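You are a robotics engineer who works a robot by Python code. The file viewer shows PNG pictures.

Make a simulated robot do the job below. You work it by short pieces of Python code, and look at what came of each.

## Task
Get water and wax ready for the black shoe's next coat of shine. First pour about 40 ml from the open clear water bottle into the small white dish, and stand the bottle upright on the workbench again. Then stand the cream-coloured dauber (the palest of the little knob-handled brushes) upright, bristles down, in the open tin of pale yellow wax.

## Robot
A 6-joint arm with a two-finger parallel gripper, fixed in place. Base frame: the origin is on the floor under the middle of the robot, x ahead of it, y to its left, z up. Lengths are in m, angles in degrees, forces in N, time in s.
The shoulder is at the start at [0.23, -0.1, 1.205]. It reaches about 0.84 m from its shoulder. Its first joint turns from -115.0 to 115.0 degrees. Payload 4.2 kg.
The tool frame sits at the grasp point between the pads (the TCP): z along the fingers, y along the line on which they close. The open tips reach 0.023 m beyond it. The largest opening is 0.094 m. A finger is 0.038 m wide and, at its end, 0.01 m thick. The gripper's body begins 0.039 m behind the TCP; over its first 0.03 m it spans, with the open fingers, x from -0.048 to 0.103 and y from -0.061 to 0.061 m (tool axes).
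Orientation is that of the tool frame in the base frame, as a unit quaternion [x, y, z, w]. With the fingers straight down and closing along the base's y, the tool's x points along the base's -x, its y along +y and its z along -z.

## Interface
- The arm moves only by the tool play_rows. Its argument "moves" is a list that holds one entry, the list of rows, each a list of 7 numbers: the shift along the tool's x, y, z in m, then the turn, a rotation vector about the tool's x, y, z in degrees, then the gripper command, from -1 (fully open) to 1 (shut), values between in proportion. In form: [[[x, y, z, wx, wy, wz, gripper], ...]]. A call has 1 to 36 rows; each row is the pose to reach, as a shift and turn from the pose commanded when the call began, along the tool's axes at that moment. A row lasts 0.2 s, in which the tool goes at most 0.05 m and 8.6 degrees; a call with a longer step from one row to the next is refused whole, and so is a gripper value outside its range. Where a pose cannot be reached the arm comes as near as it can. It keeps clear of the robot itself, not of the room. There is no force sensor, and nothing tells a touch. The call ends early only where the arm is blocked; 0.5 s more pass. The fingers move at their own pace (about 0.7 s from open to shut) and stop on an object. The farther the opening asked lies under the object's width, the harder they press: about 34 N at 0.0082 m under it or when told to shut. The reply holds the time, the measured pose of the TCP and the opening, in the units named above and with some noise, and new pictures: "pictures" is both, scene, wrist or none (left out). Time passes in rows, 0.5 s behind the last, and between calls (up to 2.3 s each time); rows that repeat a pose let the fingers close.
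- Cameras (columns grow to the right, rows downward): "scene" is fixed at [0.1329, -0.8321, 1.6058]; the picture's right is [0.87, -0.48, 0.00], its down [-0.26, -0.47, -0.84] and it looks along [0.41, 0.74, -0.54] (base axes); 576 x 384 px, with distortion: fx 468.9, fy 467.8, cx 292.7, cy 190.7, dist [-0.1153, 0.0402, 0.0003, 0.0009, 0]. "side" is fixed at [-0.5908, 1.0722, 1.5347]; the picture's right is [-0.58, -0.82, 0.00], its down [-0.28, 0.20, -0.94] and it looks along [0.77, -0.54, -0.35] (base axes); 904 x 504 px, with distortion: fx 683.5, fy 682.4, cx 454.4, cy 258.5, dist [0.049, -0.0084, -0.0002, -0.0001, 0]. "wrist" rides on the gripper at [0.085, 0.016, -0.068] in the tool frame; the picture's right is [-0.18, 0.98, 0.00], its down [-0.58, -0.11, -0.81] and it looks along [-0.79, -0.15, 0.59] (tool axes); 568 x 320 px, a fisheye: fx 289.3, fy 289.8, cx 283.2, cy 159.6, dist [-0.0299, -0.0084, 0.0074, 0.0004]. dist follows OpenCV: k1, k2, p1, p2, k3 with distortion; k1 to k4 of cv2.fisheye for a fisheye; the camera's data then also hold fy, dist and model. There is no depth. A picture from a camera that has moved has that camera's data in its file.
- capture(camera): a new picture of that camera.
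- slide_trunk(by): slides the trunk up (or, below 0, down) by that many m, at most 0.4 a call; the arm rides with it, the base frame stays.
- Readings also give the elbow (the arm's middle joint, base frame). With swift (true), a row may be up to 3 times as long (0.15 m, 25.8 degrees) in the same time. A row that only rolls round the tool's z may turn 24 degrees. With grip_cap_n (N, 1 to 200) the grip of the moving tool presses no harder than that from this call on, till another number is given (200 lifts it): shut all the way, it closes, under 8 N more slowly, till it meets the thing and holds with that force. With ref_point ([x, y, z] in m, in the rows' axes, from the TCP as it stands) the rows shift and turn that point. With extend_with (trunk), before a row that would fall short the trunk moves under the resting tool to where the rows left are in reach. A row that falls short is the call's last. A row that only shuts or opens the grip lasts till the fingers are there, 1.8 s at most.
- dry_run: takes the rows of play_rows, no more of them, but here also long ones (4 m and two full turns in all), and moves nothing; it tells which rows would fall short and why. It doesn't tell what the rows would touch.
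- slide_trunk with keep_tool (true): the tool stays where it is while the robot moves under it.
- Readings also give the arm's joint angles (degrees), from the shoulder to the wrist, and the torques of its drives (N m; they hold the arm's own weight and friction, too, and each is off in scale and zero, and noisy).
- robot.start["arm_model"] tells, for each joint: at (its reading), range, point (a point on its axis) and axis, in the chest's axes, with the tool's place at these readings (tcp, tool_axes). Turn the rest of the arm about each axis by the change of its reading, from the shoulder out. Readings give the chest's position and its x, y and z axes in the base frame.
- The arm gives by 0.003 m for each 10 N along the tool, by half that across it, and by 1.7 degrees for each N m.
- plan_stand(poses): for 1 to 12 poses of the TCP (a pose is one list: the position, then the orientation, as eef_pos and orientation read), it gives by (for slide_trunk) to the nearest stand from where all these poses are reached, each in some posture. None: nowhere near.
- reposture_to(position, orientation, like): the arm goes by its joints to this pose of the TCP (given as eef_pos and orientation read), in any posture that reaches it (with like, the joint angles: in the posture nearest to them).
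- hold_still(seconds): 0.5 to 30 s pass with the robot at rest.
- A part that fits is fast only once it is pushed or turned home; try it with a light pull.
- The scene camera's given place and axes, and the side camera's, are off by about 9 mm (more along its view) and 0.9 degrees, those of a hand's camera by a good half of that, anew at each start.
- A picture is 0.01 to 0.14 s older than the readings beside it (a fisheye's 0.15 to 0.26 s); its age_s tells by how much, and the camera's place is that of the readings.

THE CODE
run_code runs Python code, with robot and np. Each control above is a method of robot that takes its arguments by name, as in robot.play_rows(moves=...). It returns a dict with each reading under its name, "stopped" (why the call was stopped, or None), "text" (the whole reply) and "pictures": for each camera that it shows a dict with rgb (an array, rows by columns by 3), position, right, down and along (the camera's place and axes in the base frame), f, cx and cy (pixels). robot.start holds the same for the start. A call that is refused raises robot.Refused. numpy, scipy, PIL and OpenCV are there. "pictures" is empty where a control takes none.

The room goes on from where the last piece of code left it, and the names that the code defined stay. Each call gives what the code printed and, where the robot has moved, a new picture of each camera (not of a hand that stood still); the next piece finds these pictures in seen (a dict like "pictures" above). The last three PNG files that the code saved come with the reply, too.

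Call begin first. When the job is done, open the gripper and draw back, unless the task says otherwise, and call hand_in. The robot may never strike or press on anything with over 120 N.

Request:
begin()

```text
The code runs in /workdir/runs/start0.
clock: 0.0
eef_pos: [0.5294, 0.2897, 1.1344]
orientation: [-0.001, 1.0, 0.0, 0.0]
finger_gap: 0.094
joint angles: [-52.5, 33.8, 0.0, 94.5, 0.0, 51.8, 52.5]
joint torques: [-1.34, -16.02, 1.73, -9.03, 0.07, 0.2, -0.04]
elbow: [0.3665, 0.079, 1.4748]
trunk travel left (down, up): [-0.8, 0.19]
chest position: [0.2303, 0.0004, 1.205]
chest axes: [[1.0, -0.0002, 0.0], [0.0002, 1.0, 0.0], [0.0, 0.0, 1.0]]
at 0 s; pictures: scene, wrist, side
```

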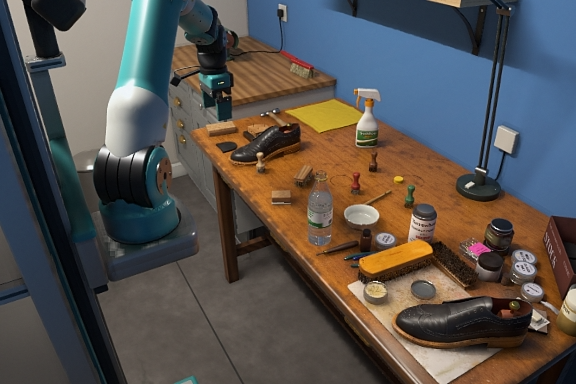

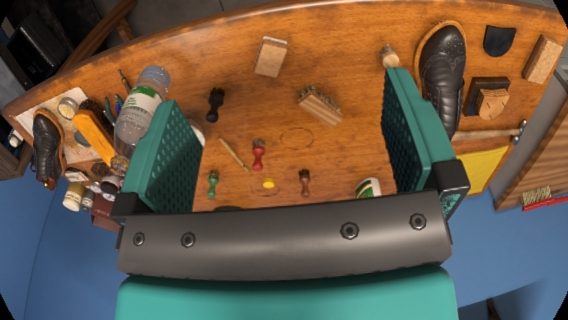

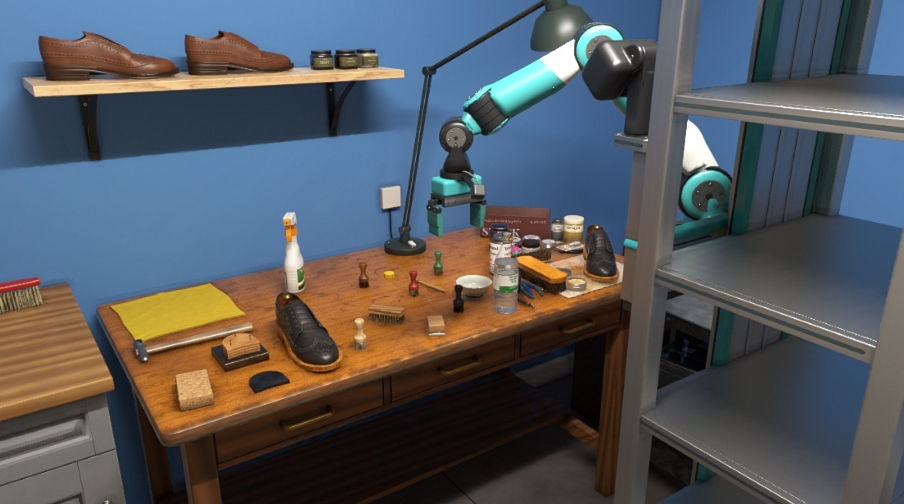

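```python
import numpy as np, cv2
from PIL import Image
s=robot.start
for k,v in s.items():
    if k!='pictures': print(k,v)
for k,v in s['pictures'].items():
    print(k,{a:b for a,b in v.items() if a!='rgb'})
def up(p,name,box=None,sc=3):
    im=Image.fromarray(p['rgb'] if isinstance(p,dict) else p)
    if box: im=im.crop(box)
    im=im.resize((int(im.width*sc),int(im.height*sc)),Image.BICUBIC); im.save(name)
up(s['pictures']['scene'],'a.png',(200,90,576,384),4)
up(s['pictures']['side'],'b.png',(330,180,640,370),5)
up(s['pictures']['wrist'],'c.png',None,3)
```

```text
stopped None
text clock: 0.0
eef_pos: [0.5294, 0.2897, 1.1344]
orientation: [-0.001, 1.0, 0.0, 0.0]
finger_gap: 0.094
joint angles: [-52.5, 33.8, 0.0, 94.5, 0.0, 51.8, 52.5]
joint torques: [-1.34, -16.02, 1.73, -9.03, 0.07, 0.2, -0.04]
elbow: [0.3665, 0.079, 1.4748]
trunk travel left (down, up): [-0.8, 0.19]
chest position: [0.2303, 0.0004, 1.205]
chest axes: [[1.0, -0.0002, 0.0], [0.0002, 1.0, 0.0], [0.0, 0.0, 1.0]]
clock 0.0
eef_pos [0.5294, 0.2897, 1.1344]
orientation [-0.001, 1.0, 0.0, 0.0]
finger_gap 0.094
joint angles [-52.5, 33.8, 0.0, 94.5, 0.0, 51.8, 52.5]
joint torques [-1.34, -16.02, 1.73, -9.03, 0.07, 0.2, -0.04]
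elbow [0.3665, 0.079, 1.4748]
trunk travel left (down, up) [-0.8, 0.19]
chest position [0.2303, 0.0004, 1.205]
chest axes [[1.0, -0.0002, 0.0], [0.0002, 1.0, 0.0], [0.0, 0.0, 1.0]]
arm_model {'at': [-52.48, 33.77, 0.0, 94.48, 0.0, 51.75, 52.49], 'range': [[-112.0, 112.0], [-18.0, 155.0], [0.0, 0.0], [2.0, 147.0], [-84.0, 84.0], [-115.0, 115.0], [-172.0, 172.0]], 'point': [[-0.0001, -0.1, -0.0999], [-0.0001, -0.1, 0.0001], [0.0355, -0.0537, 0.0873], [0.1368, 0.0783, 0.2706], [0.2626, 0.242, 0.1543], [0.299, 0.2894, 0.1072], [0.299, 0.2894, 0.0372]], 'axis': [[0.0, 0.0, -1.0], [-0.7931, 0.6091, 0.0], [0.0, 0.0, 0.0], [-0.7931, 0.6091, 0.0], [-0.377, -0.491, -0.7854], [-0.7931, 0.609, 0.0], [0.0, 0.0001, -1.0]], 'slides': [False, False, False, False, False, False, False], 'tcp': [0.299, 0.2894, -0.0698], 'tool_axes': [[-1.0, 0.0002, 0.0], [0.0002, 1.0, 0.0001], [0.0, 0.0001, -1.0]]}
scene {'position': array([ 0.1329, -0.8321,  1.6058]), 'right': array([ 0.8747, -0.4847,  0.    ]), 'down': array([-0.26  , -0.4692, -0.8439]), 'along': array([ 0.4091,  0.7382, -0.5364]), 'f': 468.9, 'cx': 292.7, 'cy': 190.7, 'fy': 467.8, 'dist': array([-0.1153,  0.0402,  0.0003,  0.0009,  0.    ]), 'model': 'radial', 'age_s': 0.038}
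wrist {'position': array([0.4431, 0.3055, 1.203 ]), 'right': array([ 1.843e-01,  9.828e-01, -5.000e-04]), 'down': array([ 0.5819, -0.1087,  0.806 ]), 'along': array([ 0.7921, -0.1487, -0.592 ]), 'f': 289.3, 'cx': 283.2, 'cy': 159.6, 'fy': 289.8, 'dist': array([-0.0299, -0.0084,  0.0074,  0.0004]), 'model': 'fisheye', 'age_s': 0.191}
side {'position': array([-0.5908,  1.0722,  1.5347]), 'right': array([-0.5767, -0.817 ,  0.    ]), 'down': array([-0.2825,  0.1994, -0.9383]), 'along': array([ 0.7666, -0.5411, -0.3458]), 'f': 683.5, 'cx': 454.4, 'cy': 258.5, 'fy': 682.4, 'dist': array([ 0.049 , -0.0084, -0.0002, -0.0001,  0.    ]), 'model': 'radial', 'age_s': 0.045}
at 0 s; pictures: a.png, b.png, c.png
```

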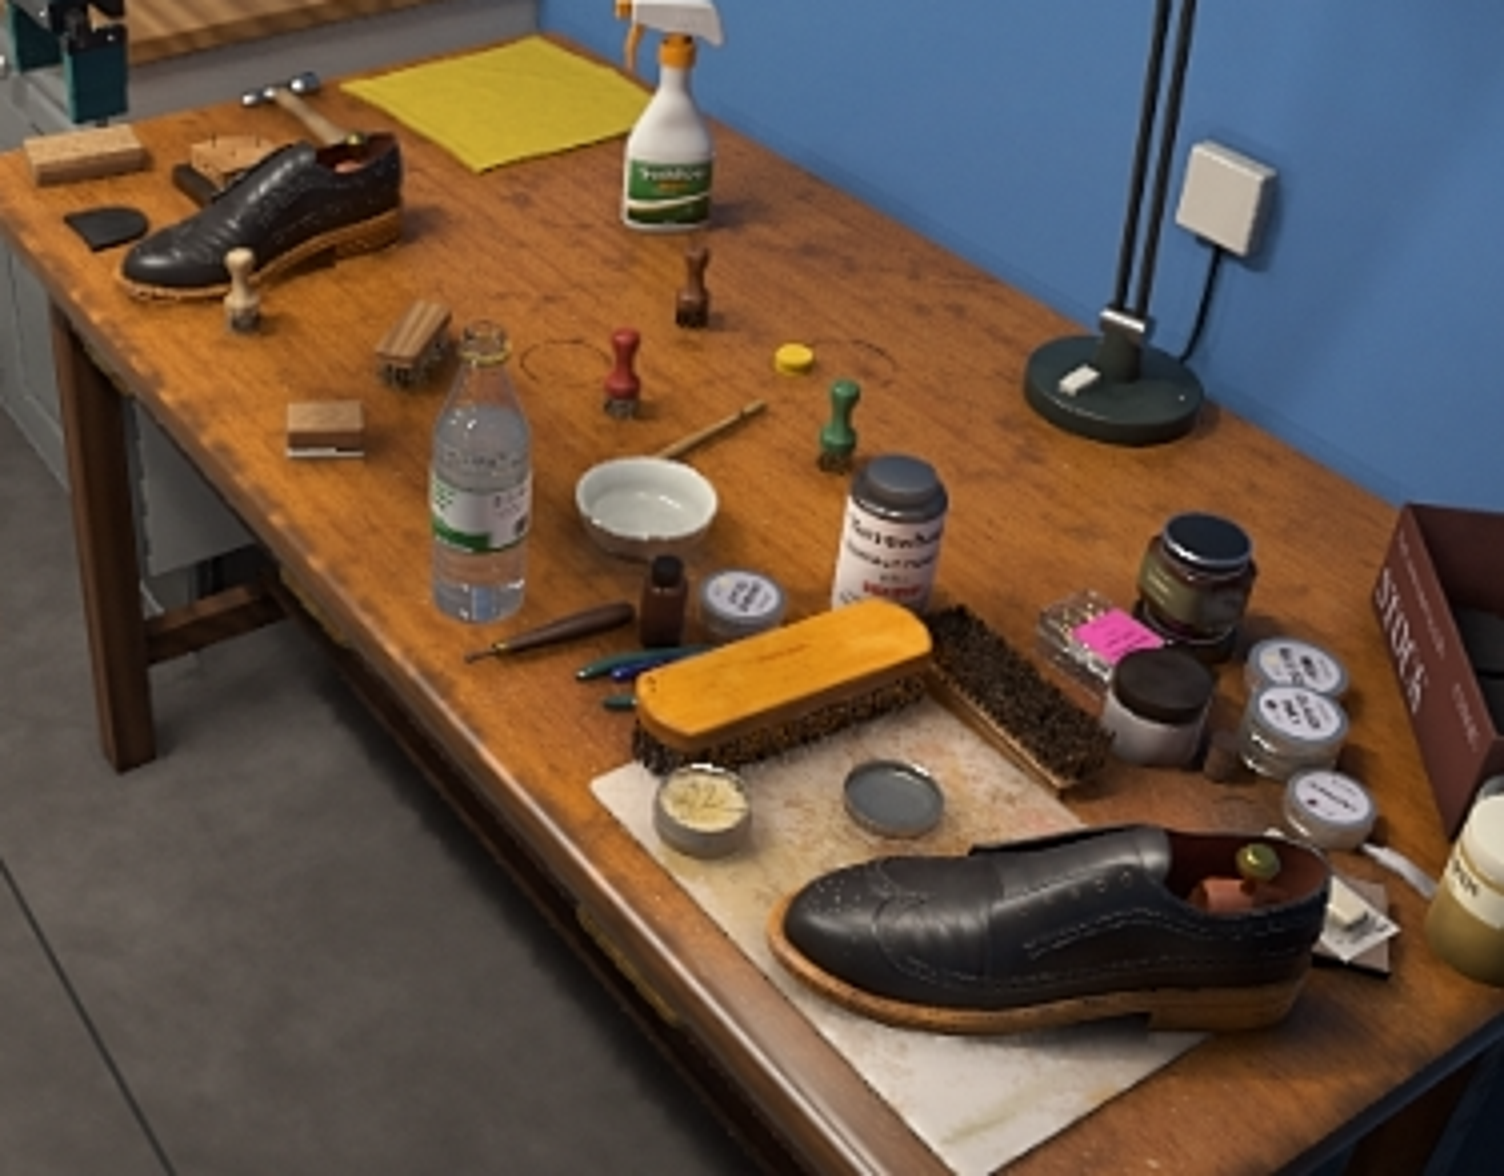

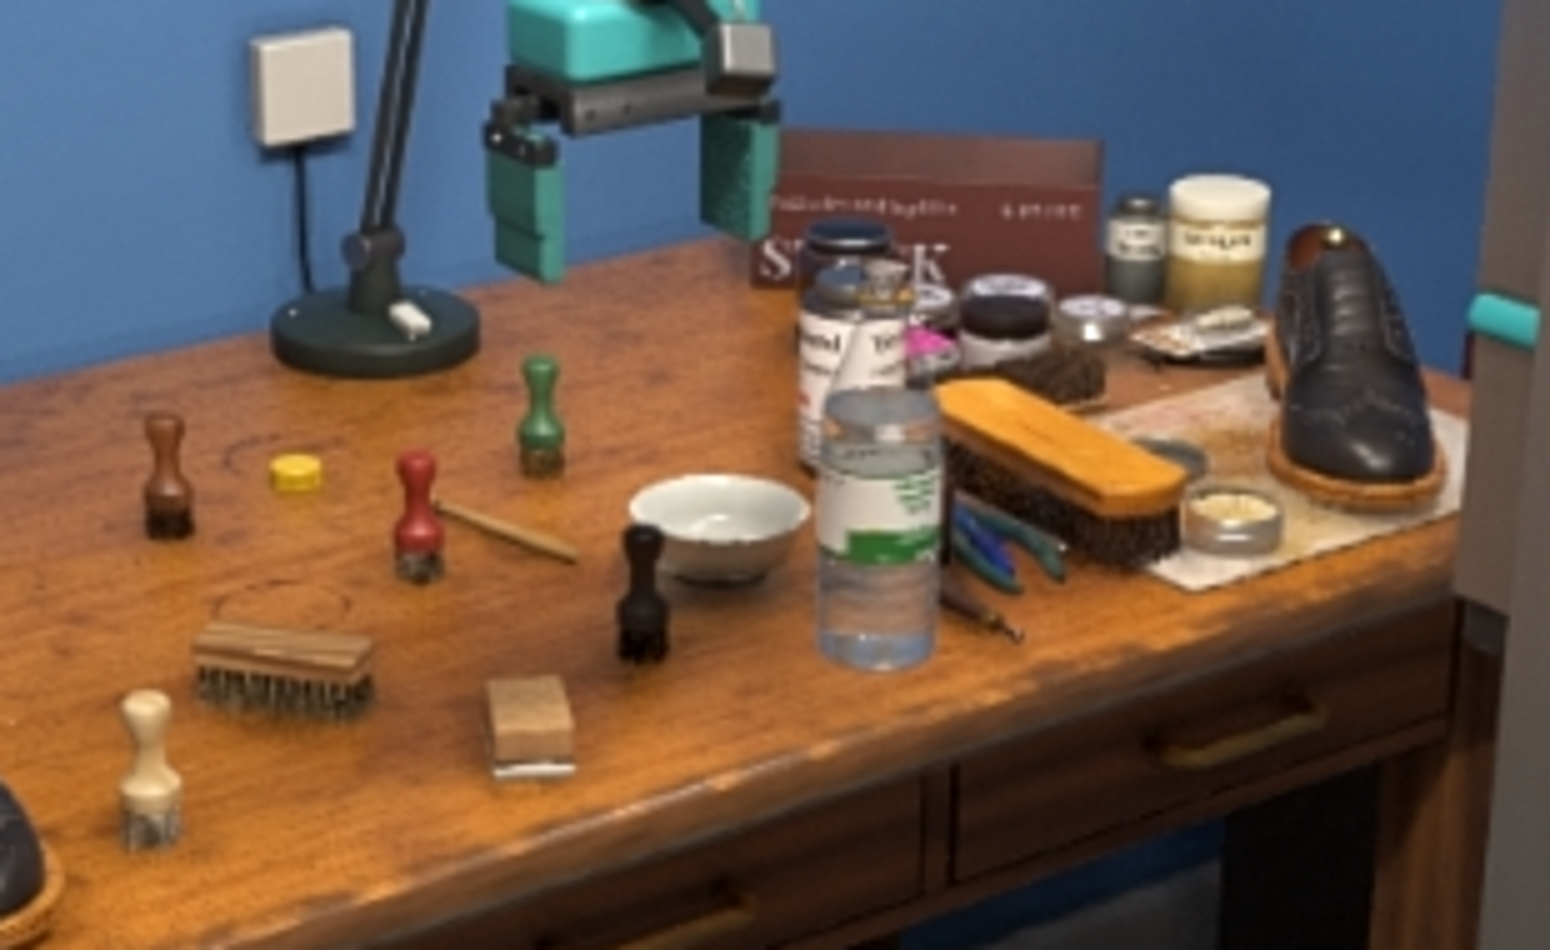

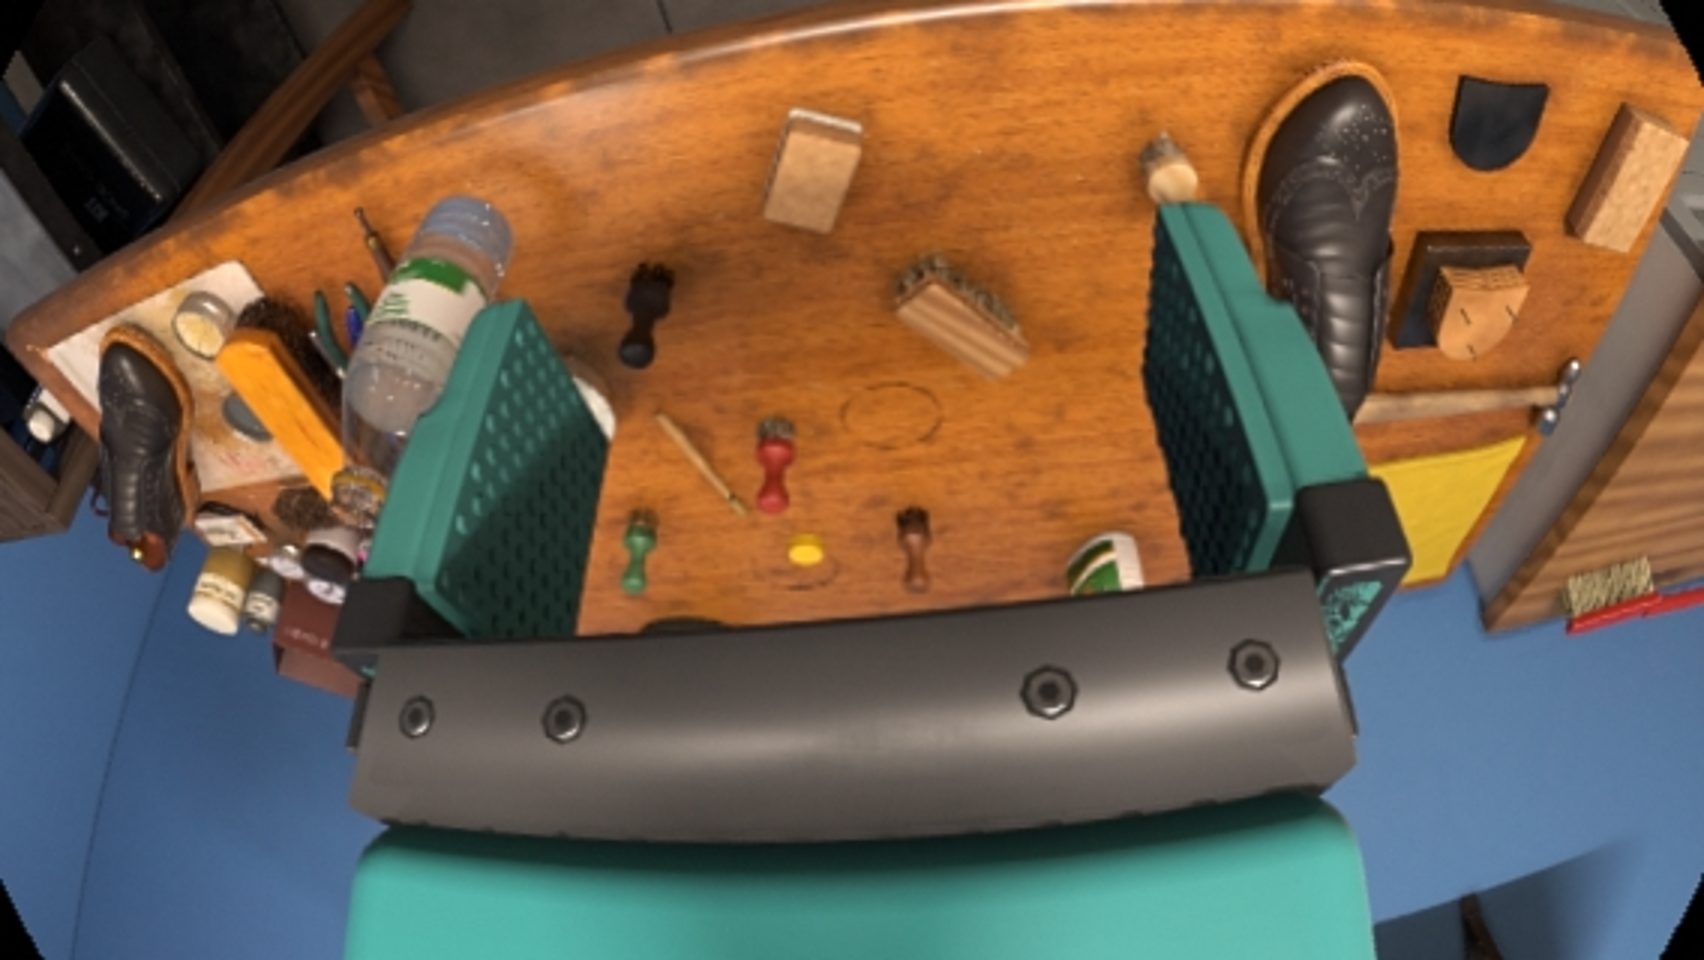

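```python
from scipy.spatial.transform import Rotation as R
from scipy.optimize import least_squares
def K(p): return np.array([[p['f'],0,p['cx']],[0,p['fy'],p['cy']],[0,0,1.]])
def Rm(p):
    M=np.array([p['right'],p['down'],p['along']],float).T
    u,_,vt=np.linalg.svd(M); return u@vt
def ray(p,uv):
    pt=np.array(uv,float).reshape(1,1,2)
    if p['model']=='fisheye': n=cv2.fisheye.undistortPoints(pt,K(p),np.array(p['dist'],float)).ravel()
    else: n=cv2.undistortPoints(pt,K(p),np.array(p['dist'],float)).ravel()
    d=Rm(p)@np.array([n[0],n[1],1.]); return np.array(p['position'],float),d/np.linalg.norm(d)
def proj(p,X):
    X=np.atleast_2d(np.array(X,float)); c=(X-p['position'])@Rm(p)
    if p['model']=='fisheye':
        r=np.hypot(c[:,0],c[:,1]); th=np.arctan2(r,c[:,2]); k=p['dist']
        td=th*(1+k[0]*th**2+k[1]*th**4+k[2]*th**6+k[3]*th**8)
        uv=np.stack([p['f']*td*c[:,0]/np.maximum(r,1e-12)+p['cx'],p['fy']*td*c[:,1]/np.maximum(r,1e-12)+p['cy']],1)
    else:
        uv=cv2.projectPoints(c.reshape(-1,1,3),np.zeros(3),np.zeros(3),K(p),np.array(p['dist'],float))[0].reshape(-1,2)
    return uv if len(uv)>1 else uv[0]
def onz(p,uv,z):
    o,d=ray(p,uv); return o+d*(z-o[2])/d[2]
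def tri(obs):
    A=np.zeros((3,3));b=np.zeros(3);rs=[]
    for p,uv in obs:
        o,d=ray(p,uv); M=np.eye(3)-np.outer(d,d); A+=M;b+=M@o; rs.append((o,d))
    X=np.linalg.solve(A,b)
    return X,[round(float(np.linalg.norm(np.cross(X-o,d))),4) for o,d in rs]
np.set_printoptions(precision=4,suppress=True)
P0=s['pictures']; sc,sd,wr=P0['scene'],P0['side'],P0['wrist']
A=lambda x,y:(200+(x+.5)/4-.5,90+(y+.5)/4-.5)
B=lambda x,y:(330+(x+.5)/5-.5,180+(y+.5)/5-.5)
C=lambda x,y:((x+.5)/3-.5,(y+.5)/3-.5)
pts={'cream top':[(sc,A(240,255)),(sd,B(146,697))],
'cream base':[(sc,A(243,326)),(sd,B(152,838)),(wr,C(1160,152))],
'red top':[(sc,A(625,335)),(sd,B(416,456)),(wr,C(772,503))],
'green top':[(sc,A(845,386)),(sd,B(540,360)),(wr,C(635,583))],
'brown top':[(sc,A(697,252)),(sd,B(163,418)),(wr,C(917,582))],
'black top':[(sd,B(643,530)),(wr,C(636,353))],
'cap':[(sc,A(794,353)),(sd,B(296,464)),(wr,C(805,551))],
'dish':[(sc,A(647,497)),(sd,B(719,508))],
'tin':[(sc,A(703,797)),(sd,B(1233,506)),(wr,C(198,330))],
'bottle mouth':[(sc,A(484,332)),(sd,B(885,268)),(wr,C(355,500))],
'bottle base':[(sc,A(479,597)),(sd,B(876,645))],
}
for k,v in pts.items(): print(k,*tri(v))
```

```text
cream top [0.7038 0.4312 0.8673] [0.0073, 0.0073]
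cream base [0.7074 0.4313 0.7973] [0.0073, 0.011, 0.0058]
red top [0.9043 0.1637 0.8672] [0.0098, 0.0125, 0.0028]
green top [1.     0.0206 0.8661] [0.0134, 0.0142, 0.0027]
brown top [1.0371 0.247  0.866 ] [0.0113, 0.0114, 0.0002]
black top [0.7665 0.1098 0.8467] [0.0066, 0.0066]
cap [1.0664 0.1478 0.8083] [0.0137, 0.0137, 0.0004]
dish [0.8215 0.0186 0.8294] [0.0122, 0.0122]
tin [ 0.6802 -0.2338  0.8187] [0.0119, 0.0139, 0.0021]
bottle mouth [0.6831 0.0228 1.0038] [0.01, 0.0115, 0.0047]
bottle base [0.6828 0.0181 0.7953] [0.0104, 0.0104]
at 0 s; pictures: none, as the robot has not moved
```

```python
from scipy.spatial.transform import Slerp
import pickle
ST={'p':np.array([0.5294,0.2897,1.1350]),'R':R.from_quat([0,1,0,0]),'g':-1.0,'last':s}
views=[]
def mkrows(poses,grips):
    p0,R0=ST['p'],ST['R']
    return [list(map(float,R0.inv().apply(p-p0)))+list(map(float,np.degrees((R0.inv()*r).as_rotvec())))+[float(g)] for (p,r),g in zip(poses,grips)]
def interp(p0,R0,p1,R1,v=0.03,w=6.,smooth=True,nmin=1):
    d=np.linalg.norm(p1-p0); a=np.degrees((R0.inv()*R1).magnitude())
    k=1.5 if smooth else 1.
    n=max(nmin,int(np.ceil(k*max(d/v,a/w))))
    rv=(R0.inv()*R1).as_rotvec(); out=[]
    for i in range(1,n+1):
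        t=i/n; t=3*t*t-2*t**3 if smooth else t
        out.append((p0+(p1-p0)*t,R0*R.from_rotvec(rv*t)))
    return out
def play(poses,grips=None,pictures=None,quiet=False,**kw):
    if grips is None: grips=[ST['g']]*len(poses)
    r=None
    for i in range(0,len(poses),36):
        ps,gs=poses[i:i+36],grips[i:i+36]
        a=dict(moves=[mkrows(ps,gs)],**kw)
        if pictures: a['pictures']=pictures
        r=robot.play_rows(**a)
        ST['last']=r; ST['g']=gs[-1]
        if r['stopped']:
            print('STOPPED',r['stopped'],r['text']); ST['p']=np.array(r['eef_pos']); ST['R']=R.from_quat(r['orientation']); raise RuntimeError('stopped')
        ST['p'],ST['R']=ps[-1]
    if not quiet: rep(r)
    return r
def rep(r):
    e=np.array(r['eef_pos'])-ST['p']; er=np.degrees((R.from_quat(r['orientation'])*ST['R'].inv()).as_rotvec())
    print('t',r['clock'],'pos',r['eef_pos'],'err mm',np.round(e*1e3,1),'deg',np.round(er,2),'gap',r['finger_gap'],'q',r['joint angles'],'elbow',r['elbow'])
def goto(p,Rr=None,v=0.03,w=6.,**kw):
    Rr=ST['R'] if Rr is None else Rr
    return play(interp(ST['p'],ST['R'],np.array(p,float),Rr,v,w),**kw)
def dry(poses):
    r=robot.dry_run(moves=[mkrows(poses,[ST['g']]*len(poses))]); return r['text']
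DOWN=R.from_quat([0,1,0,0])
def ori(yaw=0,pitch=0,roll=0):
    # pitch>0: fingers swing from down toward +x ; yaw about base z ; roll about tool z
    return R.from_euler('z',yaw,degrees=True)*R.from_euler('y',-pitch,degrees=True)*DOWN*R.from_euler('z',roll,degrees=True)
def snap(cam='wrist'):
    r=robot.capture(camera=cam); p=r['pictures'][cam]
    p=dict(p); p['r']={k:v for k,v in r.items() if k!='pictures'}
    p['cmd']=(ST['p'].copy(),ST['R']); return p
print(ori(0,90).as_matrix())
r=robot.capture(camera='wrist'); print({k:v for k,v in r.items() if k!='pictures'})
print(dry([(np.array([0.53,0.1,1.135]),DOWN),(np.array([0.55,-0.1,1.135]),DOWN),(np.array([0.55,-0.25,1.135]),DOWN)]))
for z in (1.3,1.4,1.5,1.6): print(onz(sd,(560,45),z))
o,d=ray(sd,(560,45)); print(o,d)
print(tri([(sd,(405,243)),(sc,(478,184))]))
```

```text
[[-0.  0.  1.]
 [ 0.  1.  0.]
 [-1.  0. -0.]]
{'stopped': None, 'text': 'taken', 'taken': ''}
every row is in reach
[ 2.7404 -2.0969  1.3   ]
[ 1.321  -0.7466  1.4   ]
[-0.0983  0.6036  1.5   ]
[-1.5176  1.9539  1.6   ]
[-0.5908  1.0722  1.5347] [ 0.7236 -0.6884 -0.051 ]
(array([ 1.2545, -0.0223,  0.8172]), [0.0166, 0.0166])
at 0 s; pictures: scene, wrist, side
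```

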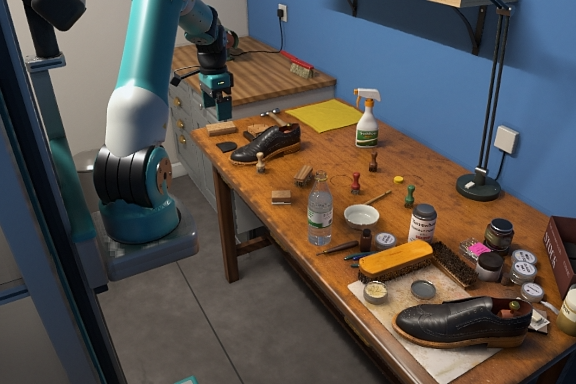

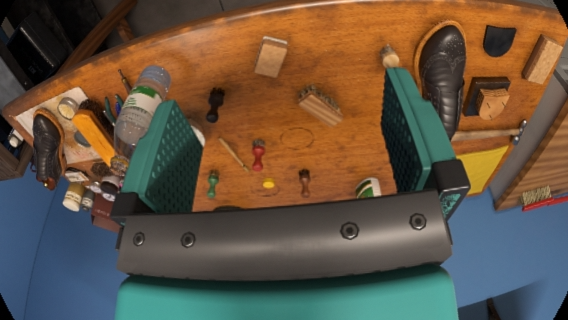

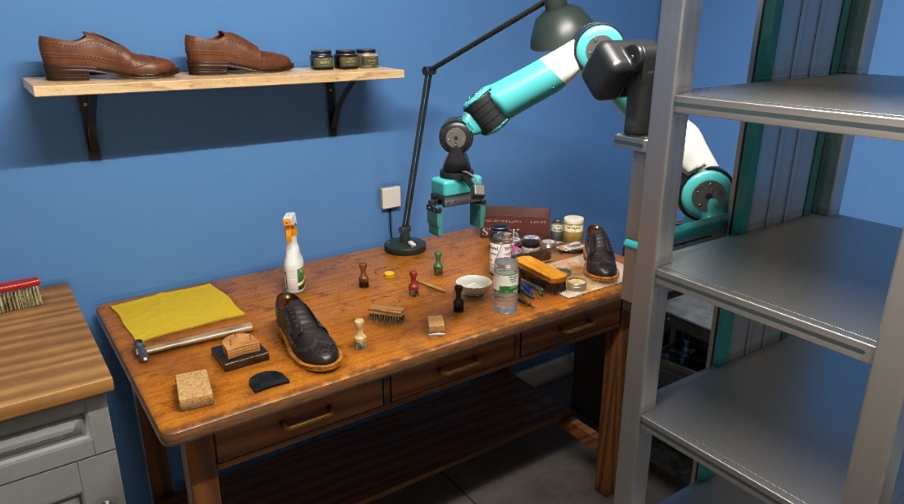

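```python
def snap(cam='wrist'):
    r=robot.capture(camera=cam); p=dict(r['pictures'][cam])
    p['r']={k:v for k,v in ST['last'].items() if k!='pictures'}
    p['cmd']=(ST['p'].copy(),ST['R']); return p
def view(p,Rr,**kw):
    goto(p,Rr,**kw); ST['last']=robot.hold_still(seconds=0.5); v=snap(); views.append(v); return v
views.append(snap())
view([0.55,0.15,1.12],ori(0,0))
view([0.58,0.0,1.12],ori(0,0))
view([0.55,-0.2,1.10],ori(0,0))
def sheet(ims,name,sc=1.5,cols=2):
    ims=[cv2.resize(i['rgb'] if isinstance(i,dict) else i,None,fx=sc,fy=sc,interpolation=cv2.INTER_CUBIC) for i in ims]
    h=max(i.shape[0] for i in ims); w=max(i.shape[1] for i in ims); rows=(len(ims)+cols-1)//cols
    S=np.zeros((rows*h,cols*w,3),np.uint8)
    for k,i in enumerate(ims): S[(k//cols)*h:(k//cols)*h+i.shape[0],(k%cols)*w:(k%cols)*w+i.shape[1]]=i
    Image.fromarray(S).save(name)
sheet(views[-4:],'a.png')
for v in views: print(v['position'],v['along'],v['r']['eef_pos'],v['r']['orientation'])
```

```text
t 2.1 pos [0.5498, 0.1497, 1.1211] err mm [-0.2 -0.3  1.1] deg [0.11 0.   0.11] gap 0.094 q [-37.9, 24.0, 0.0, 115.5, -0.1, 40.4, 37.9] elbow [0.3703, 0.008, 1.5125]
t 4.7 pos [0.5794, -0.0009, 1.1173] err mm [-0.6 -0.9 -2.7] deg [0.11 0.   0.11] gap 0.094 q [-15.8, 19.2, 0.0, 124.3, -0.1, 36.4, 15.8] elbow [0.3733, -0.0579, 1.5246]
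t 7.7 pos [0.5484, -0.2008, 1.1002] err mm [-1.6 -0.8  0.2] deg [0.11 0.   0.11] gap 0.094 q [17.5, 18.4, 0.0, 131.0, -0.1, 30.6, -17.5] elbow [0.3649, -0.1461, 1.5255]
[0.4431 0.3055 1.203 ] [ 0.7921 -0.1487 -0.592 ] [0.5294, 0.2897, 1.1344] [-0.001, 1.0, 0.0, 0.0]
[0.4647 0.1648 1.1889] [ 0.7929 -0.1492 -0.5908] [0.5497, 0.1499, 1.121] [-0.001, 1.0, 0.0, 0.0]
[0.4931 0.0163 1.1866] [ 0.7911 -0.1494 -0.5931] [0.5793, -0.0006, 1.1177] [-0.001, 1.0, 0.0, 0.0]
[ 0.4622 -0.185   1.1682] [ 0.7923 -0.1476 -0.5919] [0.5486, -0.2004, 1.1004] [-0.001, 1.0, 0.0, 0.0]
at 8 s; pictures: scene, wrist, side, a.png
```

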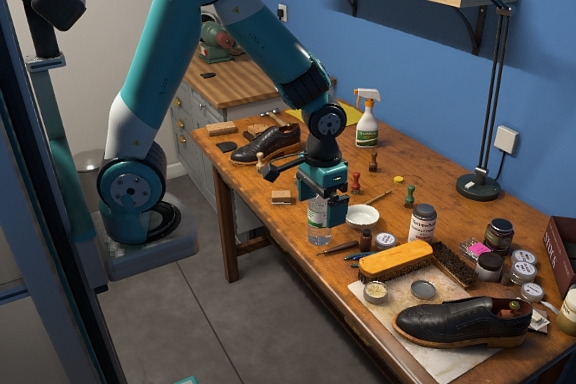

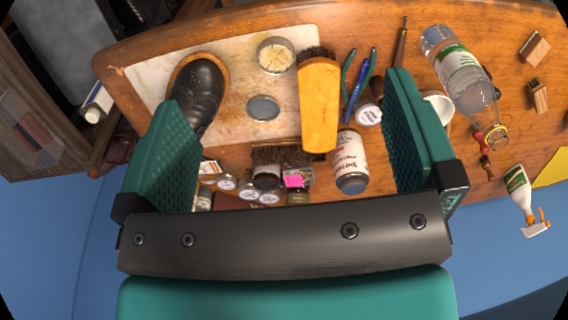

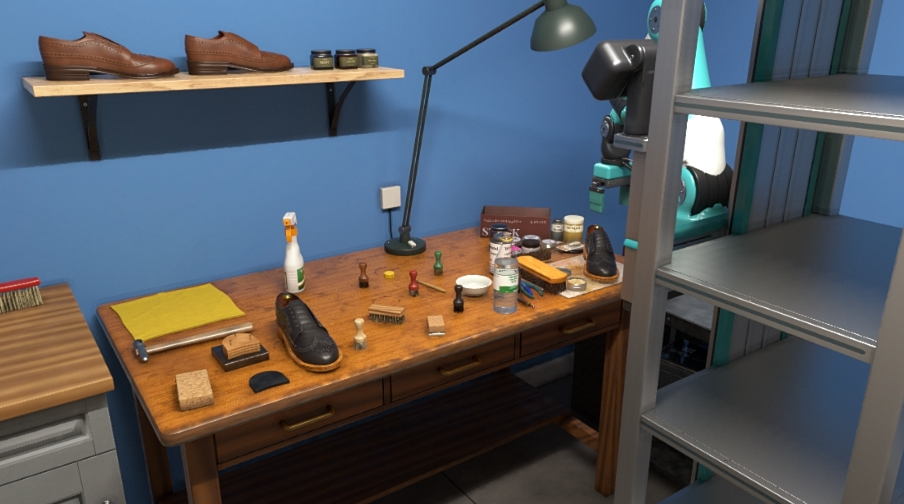

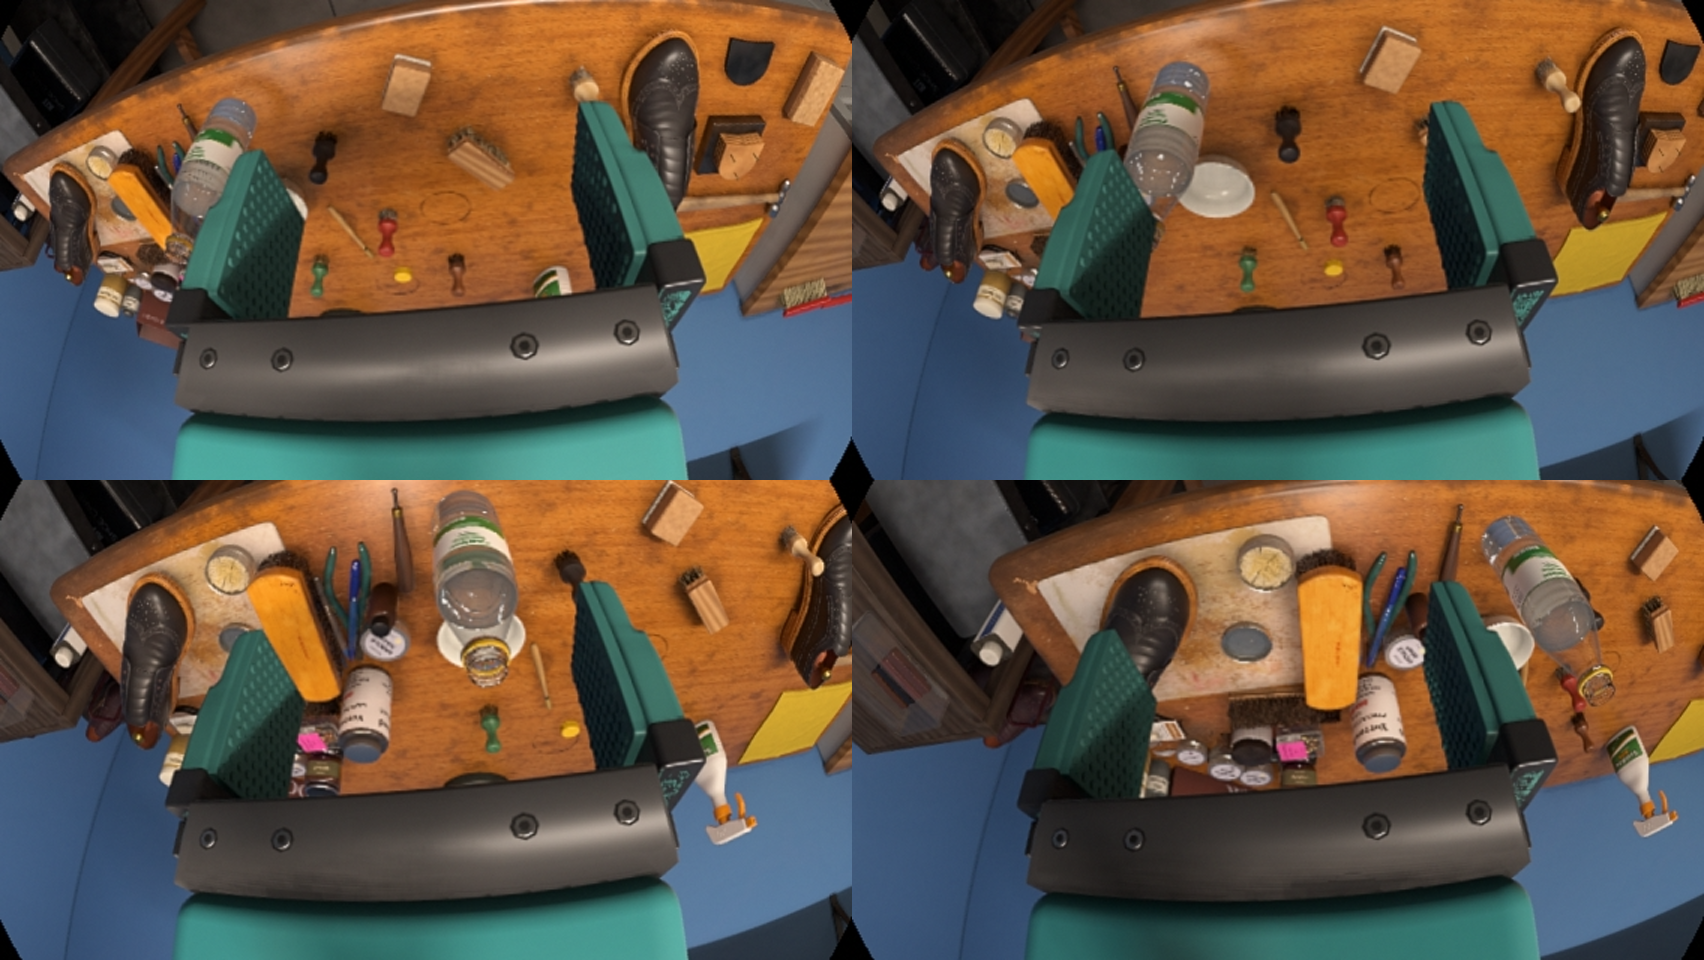

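```python
view([0.62,-0.30,1.08],ori(50,-10))
view([0.70,-0.12,1.12],ori(70,-15))
view([0.74,0.12,1.12],ori(0,-25))
view([0.74,0.20,1.10],ori(-70,-10))
view([0.70,0.32,1.06],ori(-60,0))
view([0.62,0.40,1.02],ori(0,-10))
sheet(views[-6:],'a.png')
```

```text
t 11.3 pos [0.62, -0.2994, 1.0799] err mm [ 0.   0.6 -0.1] deg [ 0.09 -0.21  0.11] gap 0.094 q [21.3, 34.0, 0.0, 107.9, 12.3, 40.5, -79.2] elbow [0.4398, -0.1796, 1.4745]
t 14.3 pos [0.6995, -0.1197, 1.1206] err mm [-0.5  0.3  0.6] deg [-0.19  0.   -0.21] gap 0.094 q [-6.3, 35.8, 0.0, 96.1, 22.7, 52.7, -81.2] elbow [0.4659, -0.0772, 1.4658]
t 17.9 pos [0.7311, 0.071, 1.121] err mm [ -8.9 -49.    1. ] deg [ 1.2  -1.85 14.44] gap 0.094 q [-14.1, 55.8, 0.0, 58.4, -32.9, 88.6, 32.2] elbow [0.5279, -0.0252, 1.3688]
t 22.5 pos [0.7118, 0.1469, 1.101] err mm [-28.2 -53.1   1. ] deg [ 1.26 -1.87 14.25] gap 0.094 q [-21.3, 44.5, 0.0, 82.2, -17.3, 52.2, 90.8] elbow [0.4831, 0.0005, 1.428]
t 24.7 pos [0.6452, 0.2543, 1.0633] err mm [-54.8 -65.7   3.3] deg [ 1.03 -1.66 14.2 ] gap 0.094 q [-40.6, 47.2, 0.0, 83.8, 0.1, 47.0, 86.2] elbow [0.4407, 0.0815, 1.4148]
t 28.8 pos [0.5482, 0.3142, 1.0205] err mm [-71.8 -85.8   0.5] deg [ 1.47 -2.02 14.17] gap 0.094 q [-49.4, 51.8, 0.0, 84.2, -8.6, 49.6, 41.3] elbow [0.4238, 0.1285, 1.392]
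at 29 s; pictures: scene, wrist, side, a.png
```

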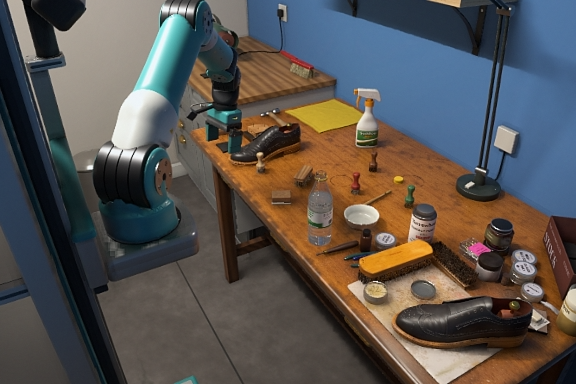

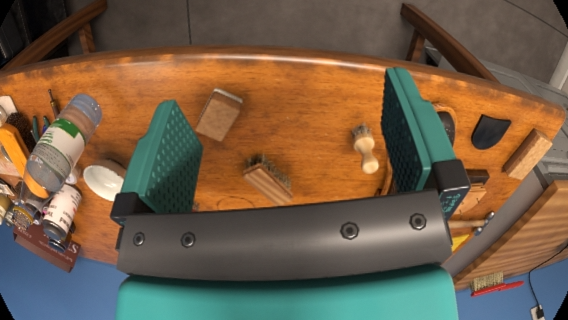

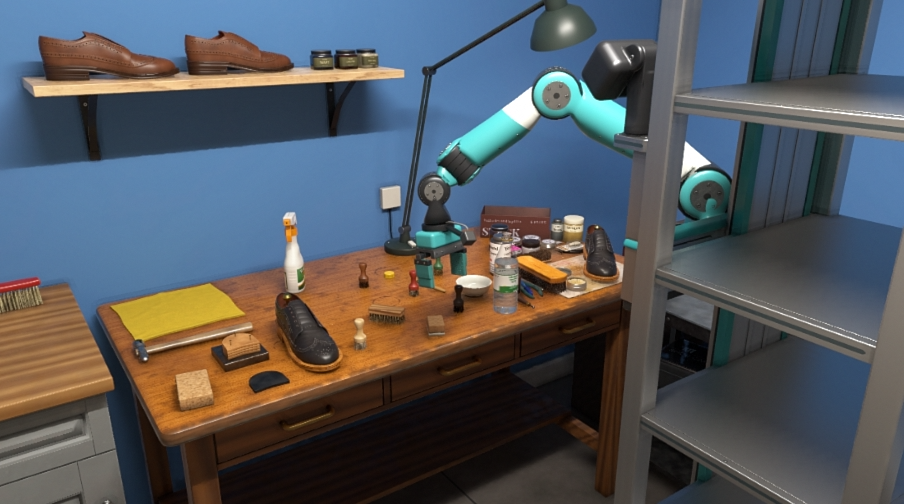

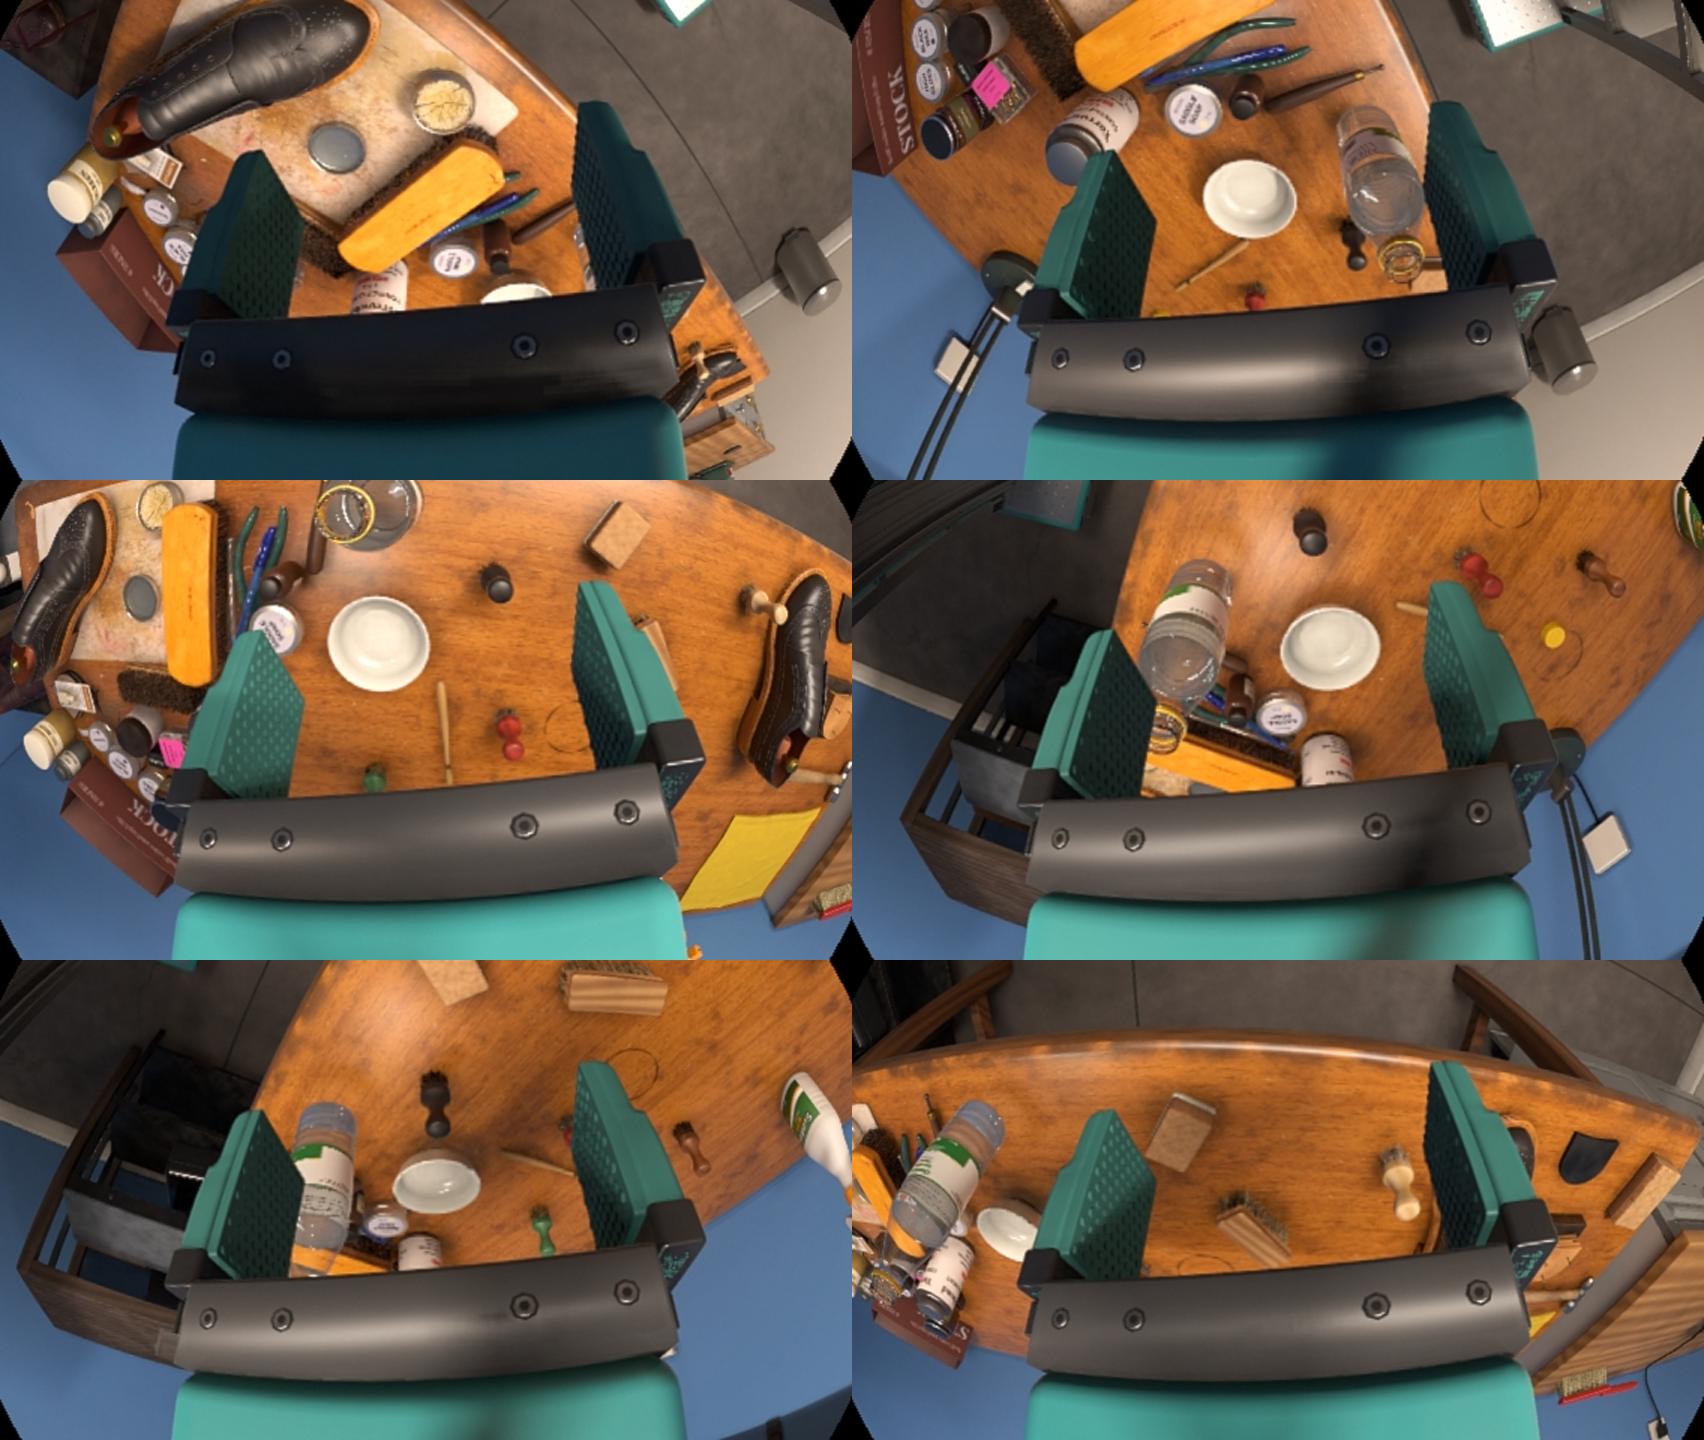

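```python
def resync(n=3):
    ps=[];qs=[]
    for i in range(n):
        r=robot.hold_still(seconds=0.5); ps.append(r['eef_pos']); qs.append(r['orientation'])
    ST['p']=np.mean(ps,0); ST['R']=R.from_quat(qs).mean(); ST['last']=r
def play(poses,grips=None,pictures=None,quiet=False,check=True,tol=(0.008,2.5),**kw):
    if grips is None: grips=[ST['g']]*len(poses)
    r=None
    for i in range(0,len(poses),36):
        ps,gs=poses[i:i+36],grips[i:i+36]
        if check:
            t=dry(ps)
            if 'every row is in reach' not in t: print('DRY:',t); raise RuntimeError('dry run failed')
        a=dict(moves=[mkrows(ps,gs)],**kw)
        if pictures: a['pictures']=pictures
        r=robot.play_rows(**a)
        ST['last']=r; ST['g']=gs[-1]
        ST['p'],ST['R']=ps[-1]
        e=np.linalg.norm(np.array(r['eef_pos'])-ST['p']); er=np.degrees((R.from_quat(r['orientation'])*ST['R'].inv()).magnitude())
        if r['stopped'] or e>tol[0] or er>tol[1]:
            print('STOPPED/OFF',r['stopped'],e,er,r['text']); resync(); raise RuntimeError('stopped')
    if not quiet: rep(r)
    return r
resync(); print(ST['p'],ST['R'].as_quat()); print(ST['last']['text'])
for v in views:
    Rt=R.from_quat(v['r']['orientation']); 
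    print(Rt.inv().apply(v['position']-np.array(v['r']['eef_pos'])), Rt.inv().apply(v['along']), v['r']['orientation'],v['age_s'])
```

```text
[0.5484 0.3141 1.0206] [ 0.124  -0.9899 -0.002   0.069 ]
clock: 30.9
eef_pos: [0.5484, 0.3141, 1.0206]
orientation: [-0.124, 0.99, 0.002, -0.069]
finger_gap: 0.094
joint angles: [-49.4, 51.8, 0.0, 84.2, -8.6, 49.6, 41.3]
joint torques: [-1.27, -18.97, 1.73, -8.19, -0.24, 0.34, -0.03]
elbow: [0.4238, 0.1285, 1.392]
trunk travel left (down, up): [-0.8, 0.19]
chest position: [0.2307, -0.0006, 1.2039]
chest axes: [[1.0, 0.0, -0.0001], [0.0, 1.0, 0.0], [0.0001, 0.0, 1.0]]
[ 0.0863  0.016  -0.0686] [-0.7918 -0.1503  0.592 ] [-0.001, 1.0, 0.0, 0.0] 0.191
[ 0.085   0.0151 -0.0679] [-0.7926 -0.1508  0.5908] [-0.001, 1.0, 0.0, 0.0] 0.19
[ 0.0862  0.0171 -0.0689] [-0.7908 -0.151   0.5931] [-0.001, 1.0, 0.0, 0.0] 0.173
[ 0.0864  0.0156 -0.0678] [-0.792  -0.1492  0.5919] [-0.001, 1.0, 0.0, 0.0] 0.176
[ 0.0851  0.0162 -0.0682] [-0.793  -0.1489  0.5907] [-0.422, 0.903, -0.038, -0.077] 0.178
[ 0.0854  0.0171 -0.0677] [-0.7942 -0.145   0.59  ] [-0.567, 0.813, -0.077, -0.107] 0.165
[ 0.0839  0.0159 -0.0668] [-0.7924 -0.1482  0.5917] [-0.127, 0.972, -0.016, -0.199] 0.186
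[ 0.0847  0.0163 -0.0675] [-0.7922 -0.1487  0.5919] [0.464, 0.881, 0.058, -0.07] 0.164
[ 0.0855  0.0155 -0.0674] [-0.7917 -0.1463  0.5931] [0.389, 0.921, 0.015, 0.008] 0.171
[ 0.0861  0.0156 -0.0683] [-0.7922 -0.1473  0.5921] [-0.124, 0.99, 0.002, -0.069] 0.187
at 31 s; pictures: scene, wrist, side
```

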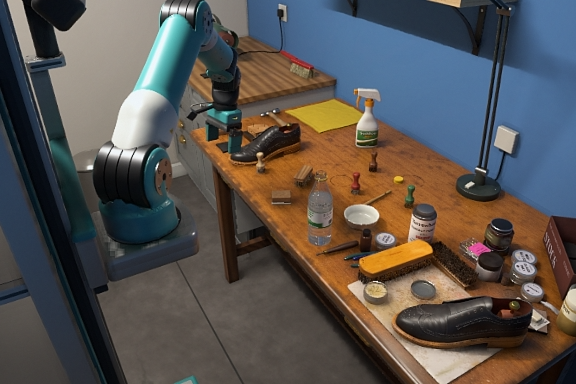

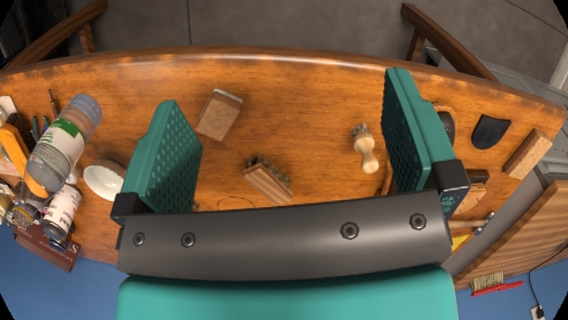

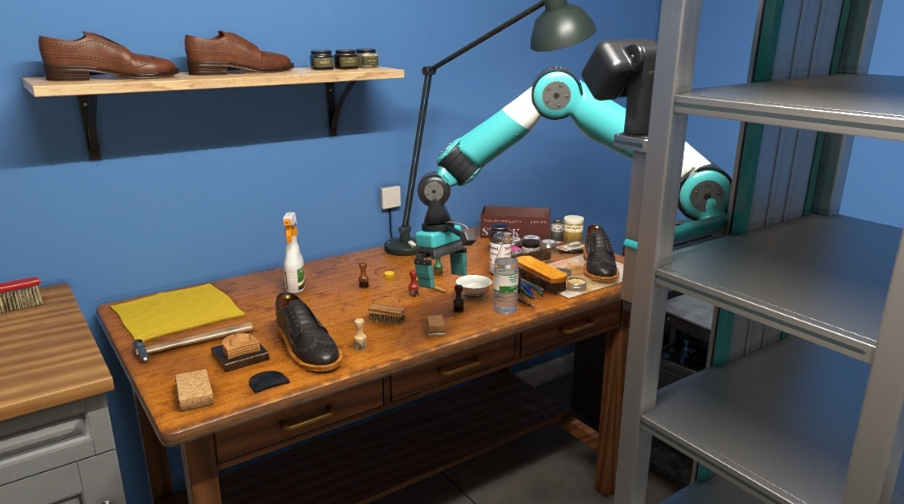

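```python
import itertools
x0,x1,y0,y1,res=0.55,1.25,-0.55,0.75,0.001
gx,gy=np.meshgrid(np.arange(x0,x1,res),np.arange(y0,y1,res),indexing='ij')
gm=np.ones((320,568),np.uint8)
cv2.fillPoly(gm,[np.array([(108,320),(108,190),(130,140),(160,96),(180,96),(208,145),(198,206),(392,190),(377,125),(382,63),(412,63),(440,100),(460,155),(474,160),(474,200),(462,320)])],0)
cv2.circle(tmp:=np.zeros_like(gm),(283,160),305,1,-1); gm*=tmp
def ortho(p,z,mask=None):
    X=np.stack([gx.ravel(),gy.ravel(),np.full(gx.size,z)],1)
    uv=proj(p,X).astype(np.float32).reshape(gx.shape+(2,))
    im=cv2.remap(p['rgb'],uv[...,0],uv[...,1],cv2.INTER_CUBIC)
    m=np.ones(p['rgb'].shape[:2],np.uint8) if mask is None else mask
    mm=cv2.remap(m,uv[...,0],uv[...,1],cv2.INTER_NEAREST)
    # resolution (px per mm, worst direction)
    J=np.stack([np.gradient(uv,axis=0),np.gradient(uv,axis=1)],-1)
    a=(J**2).sum((2,3)); d=np.abs(J[...,0,0]*J[...,1,1]-J[...,0,1]*J[...,1,0])
    smin=np.sqrt(np.maximum((a-np.sqrt(np.maximum(a*a-4*d*d,0)))/2,0))
    return im,mm,smin
O=[ortho(v,0.797,gm) for v in views]
sheet([(o[0]*o[1][...,None])[::-1,::-1] for o in O],'a.png',0.6,2)
```

```text
at 31 s; pictures: none, as the robot has not moved
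```

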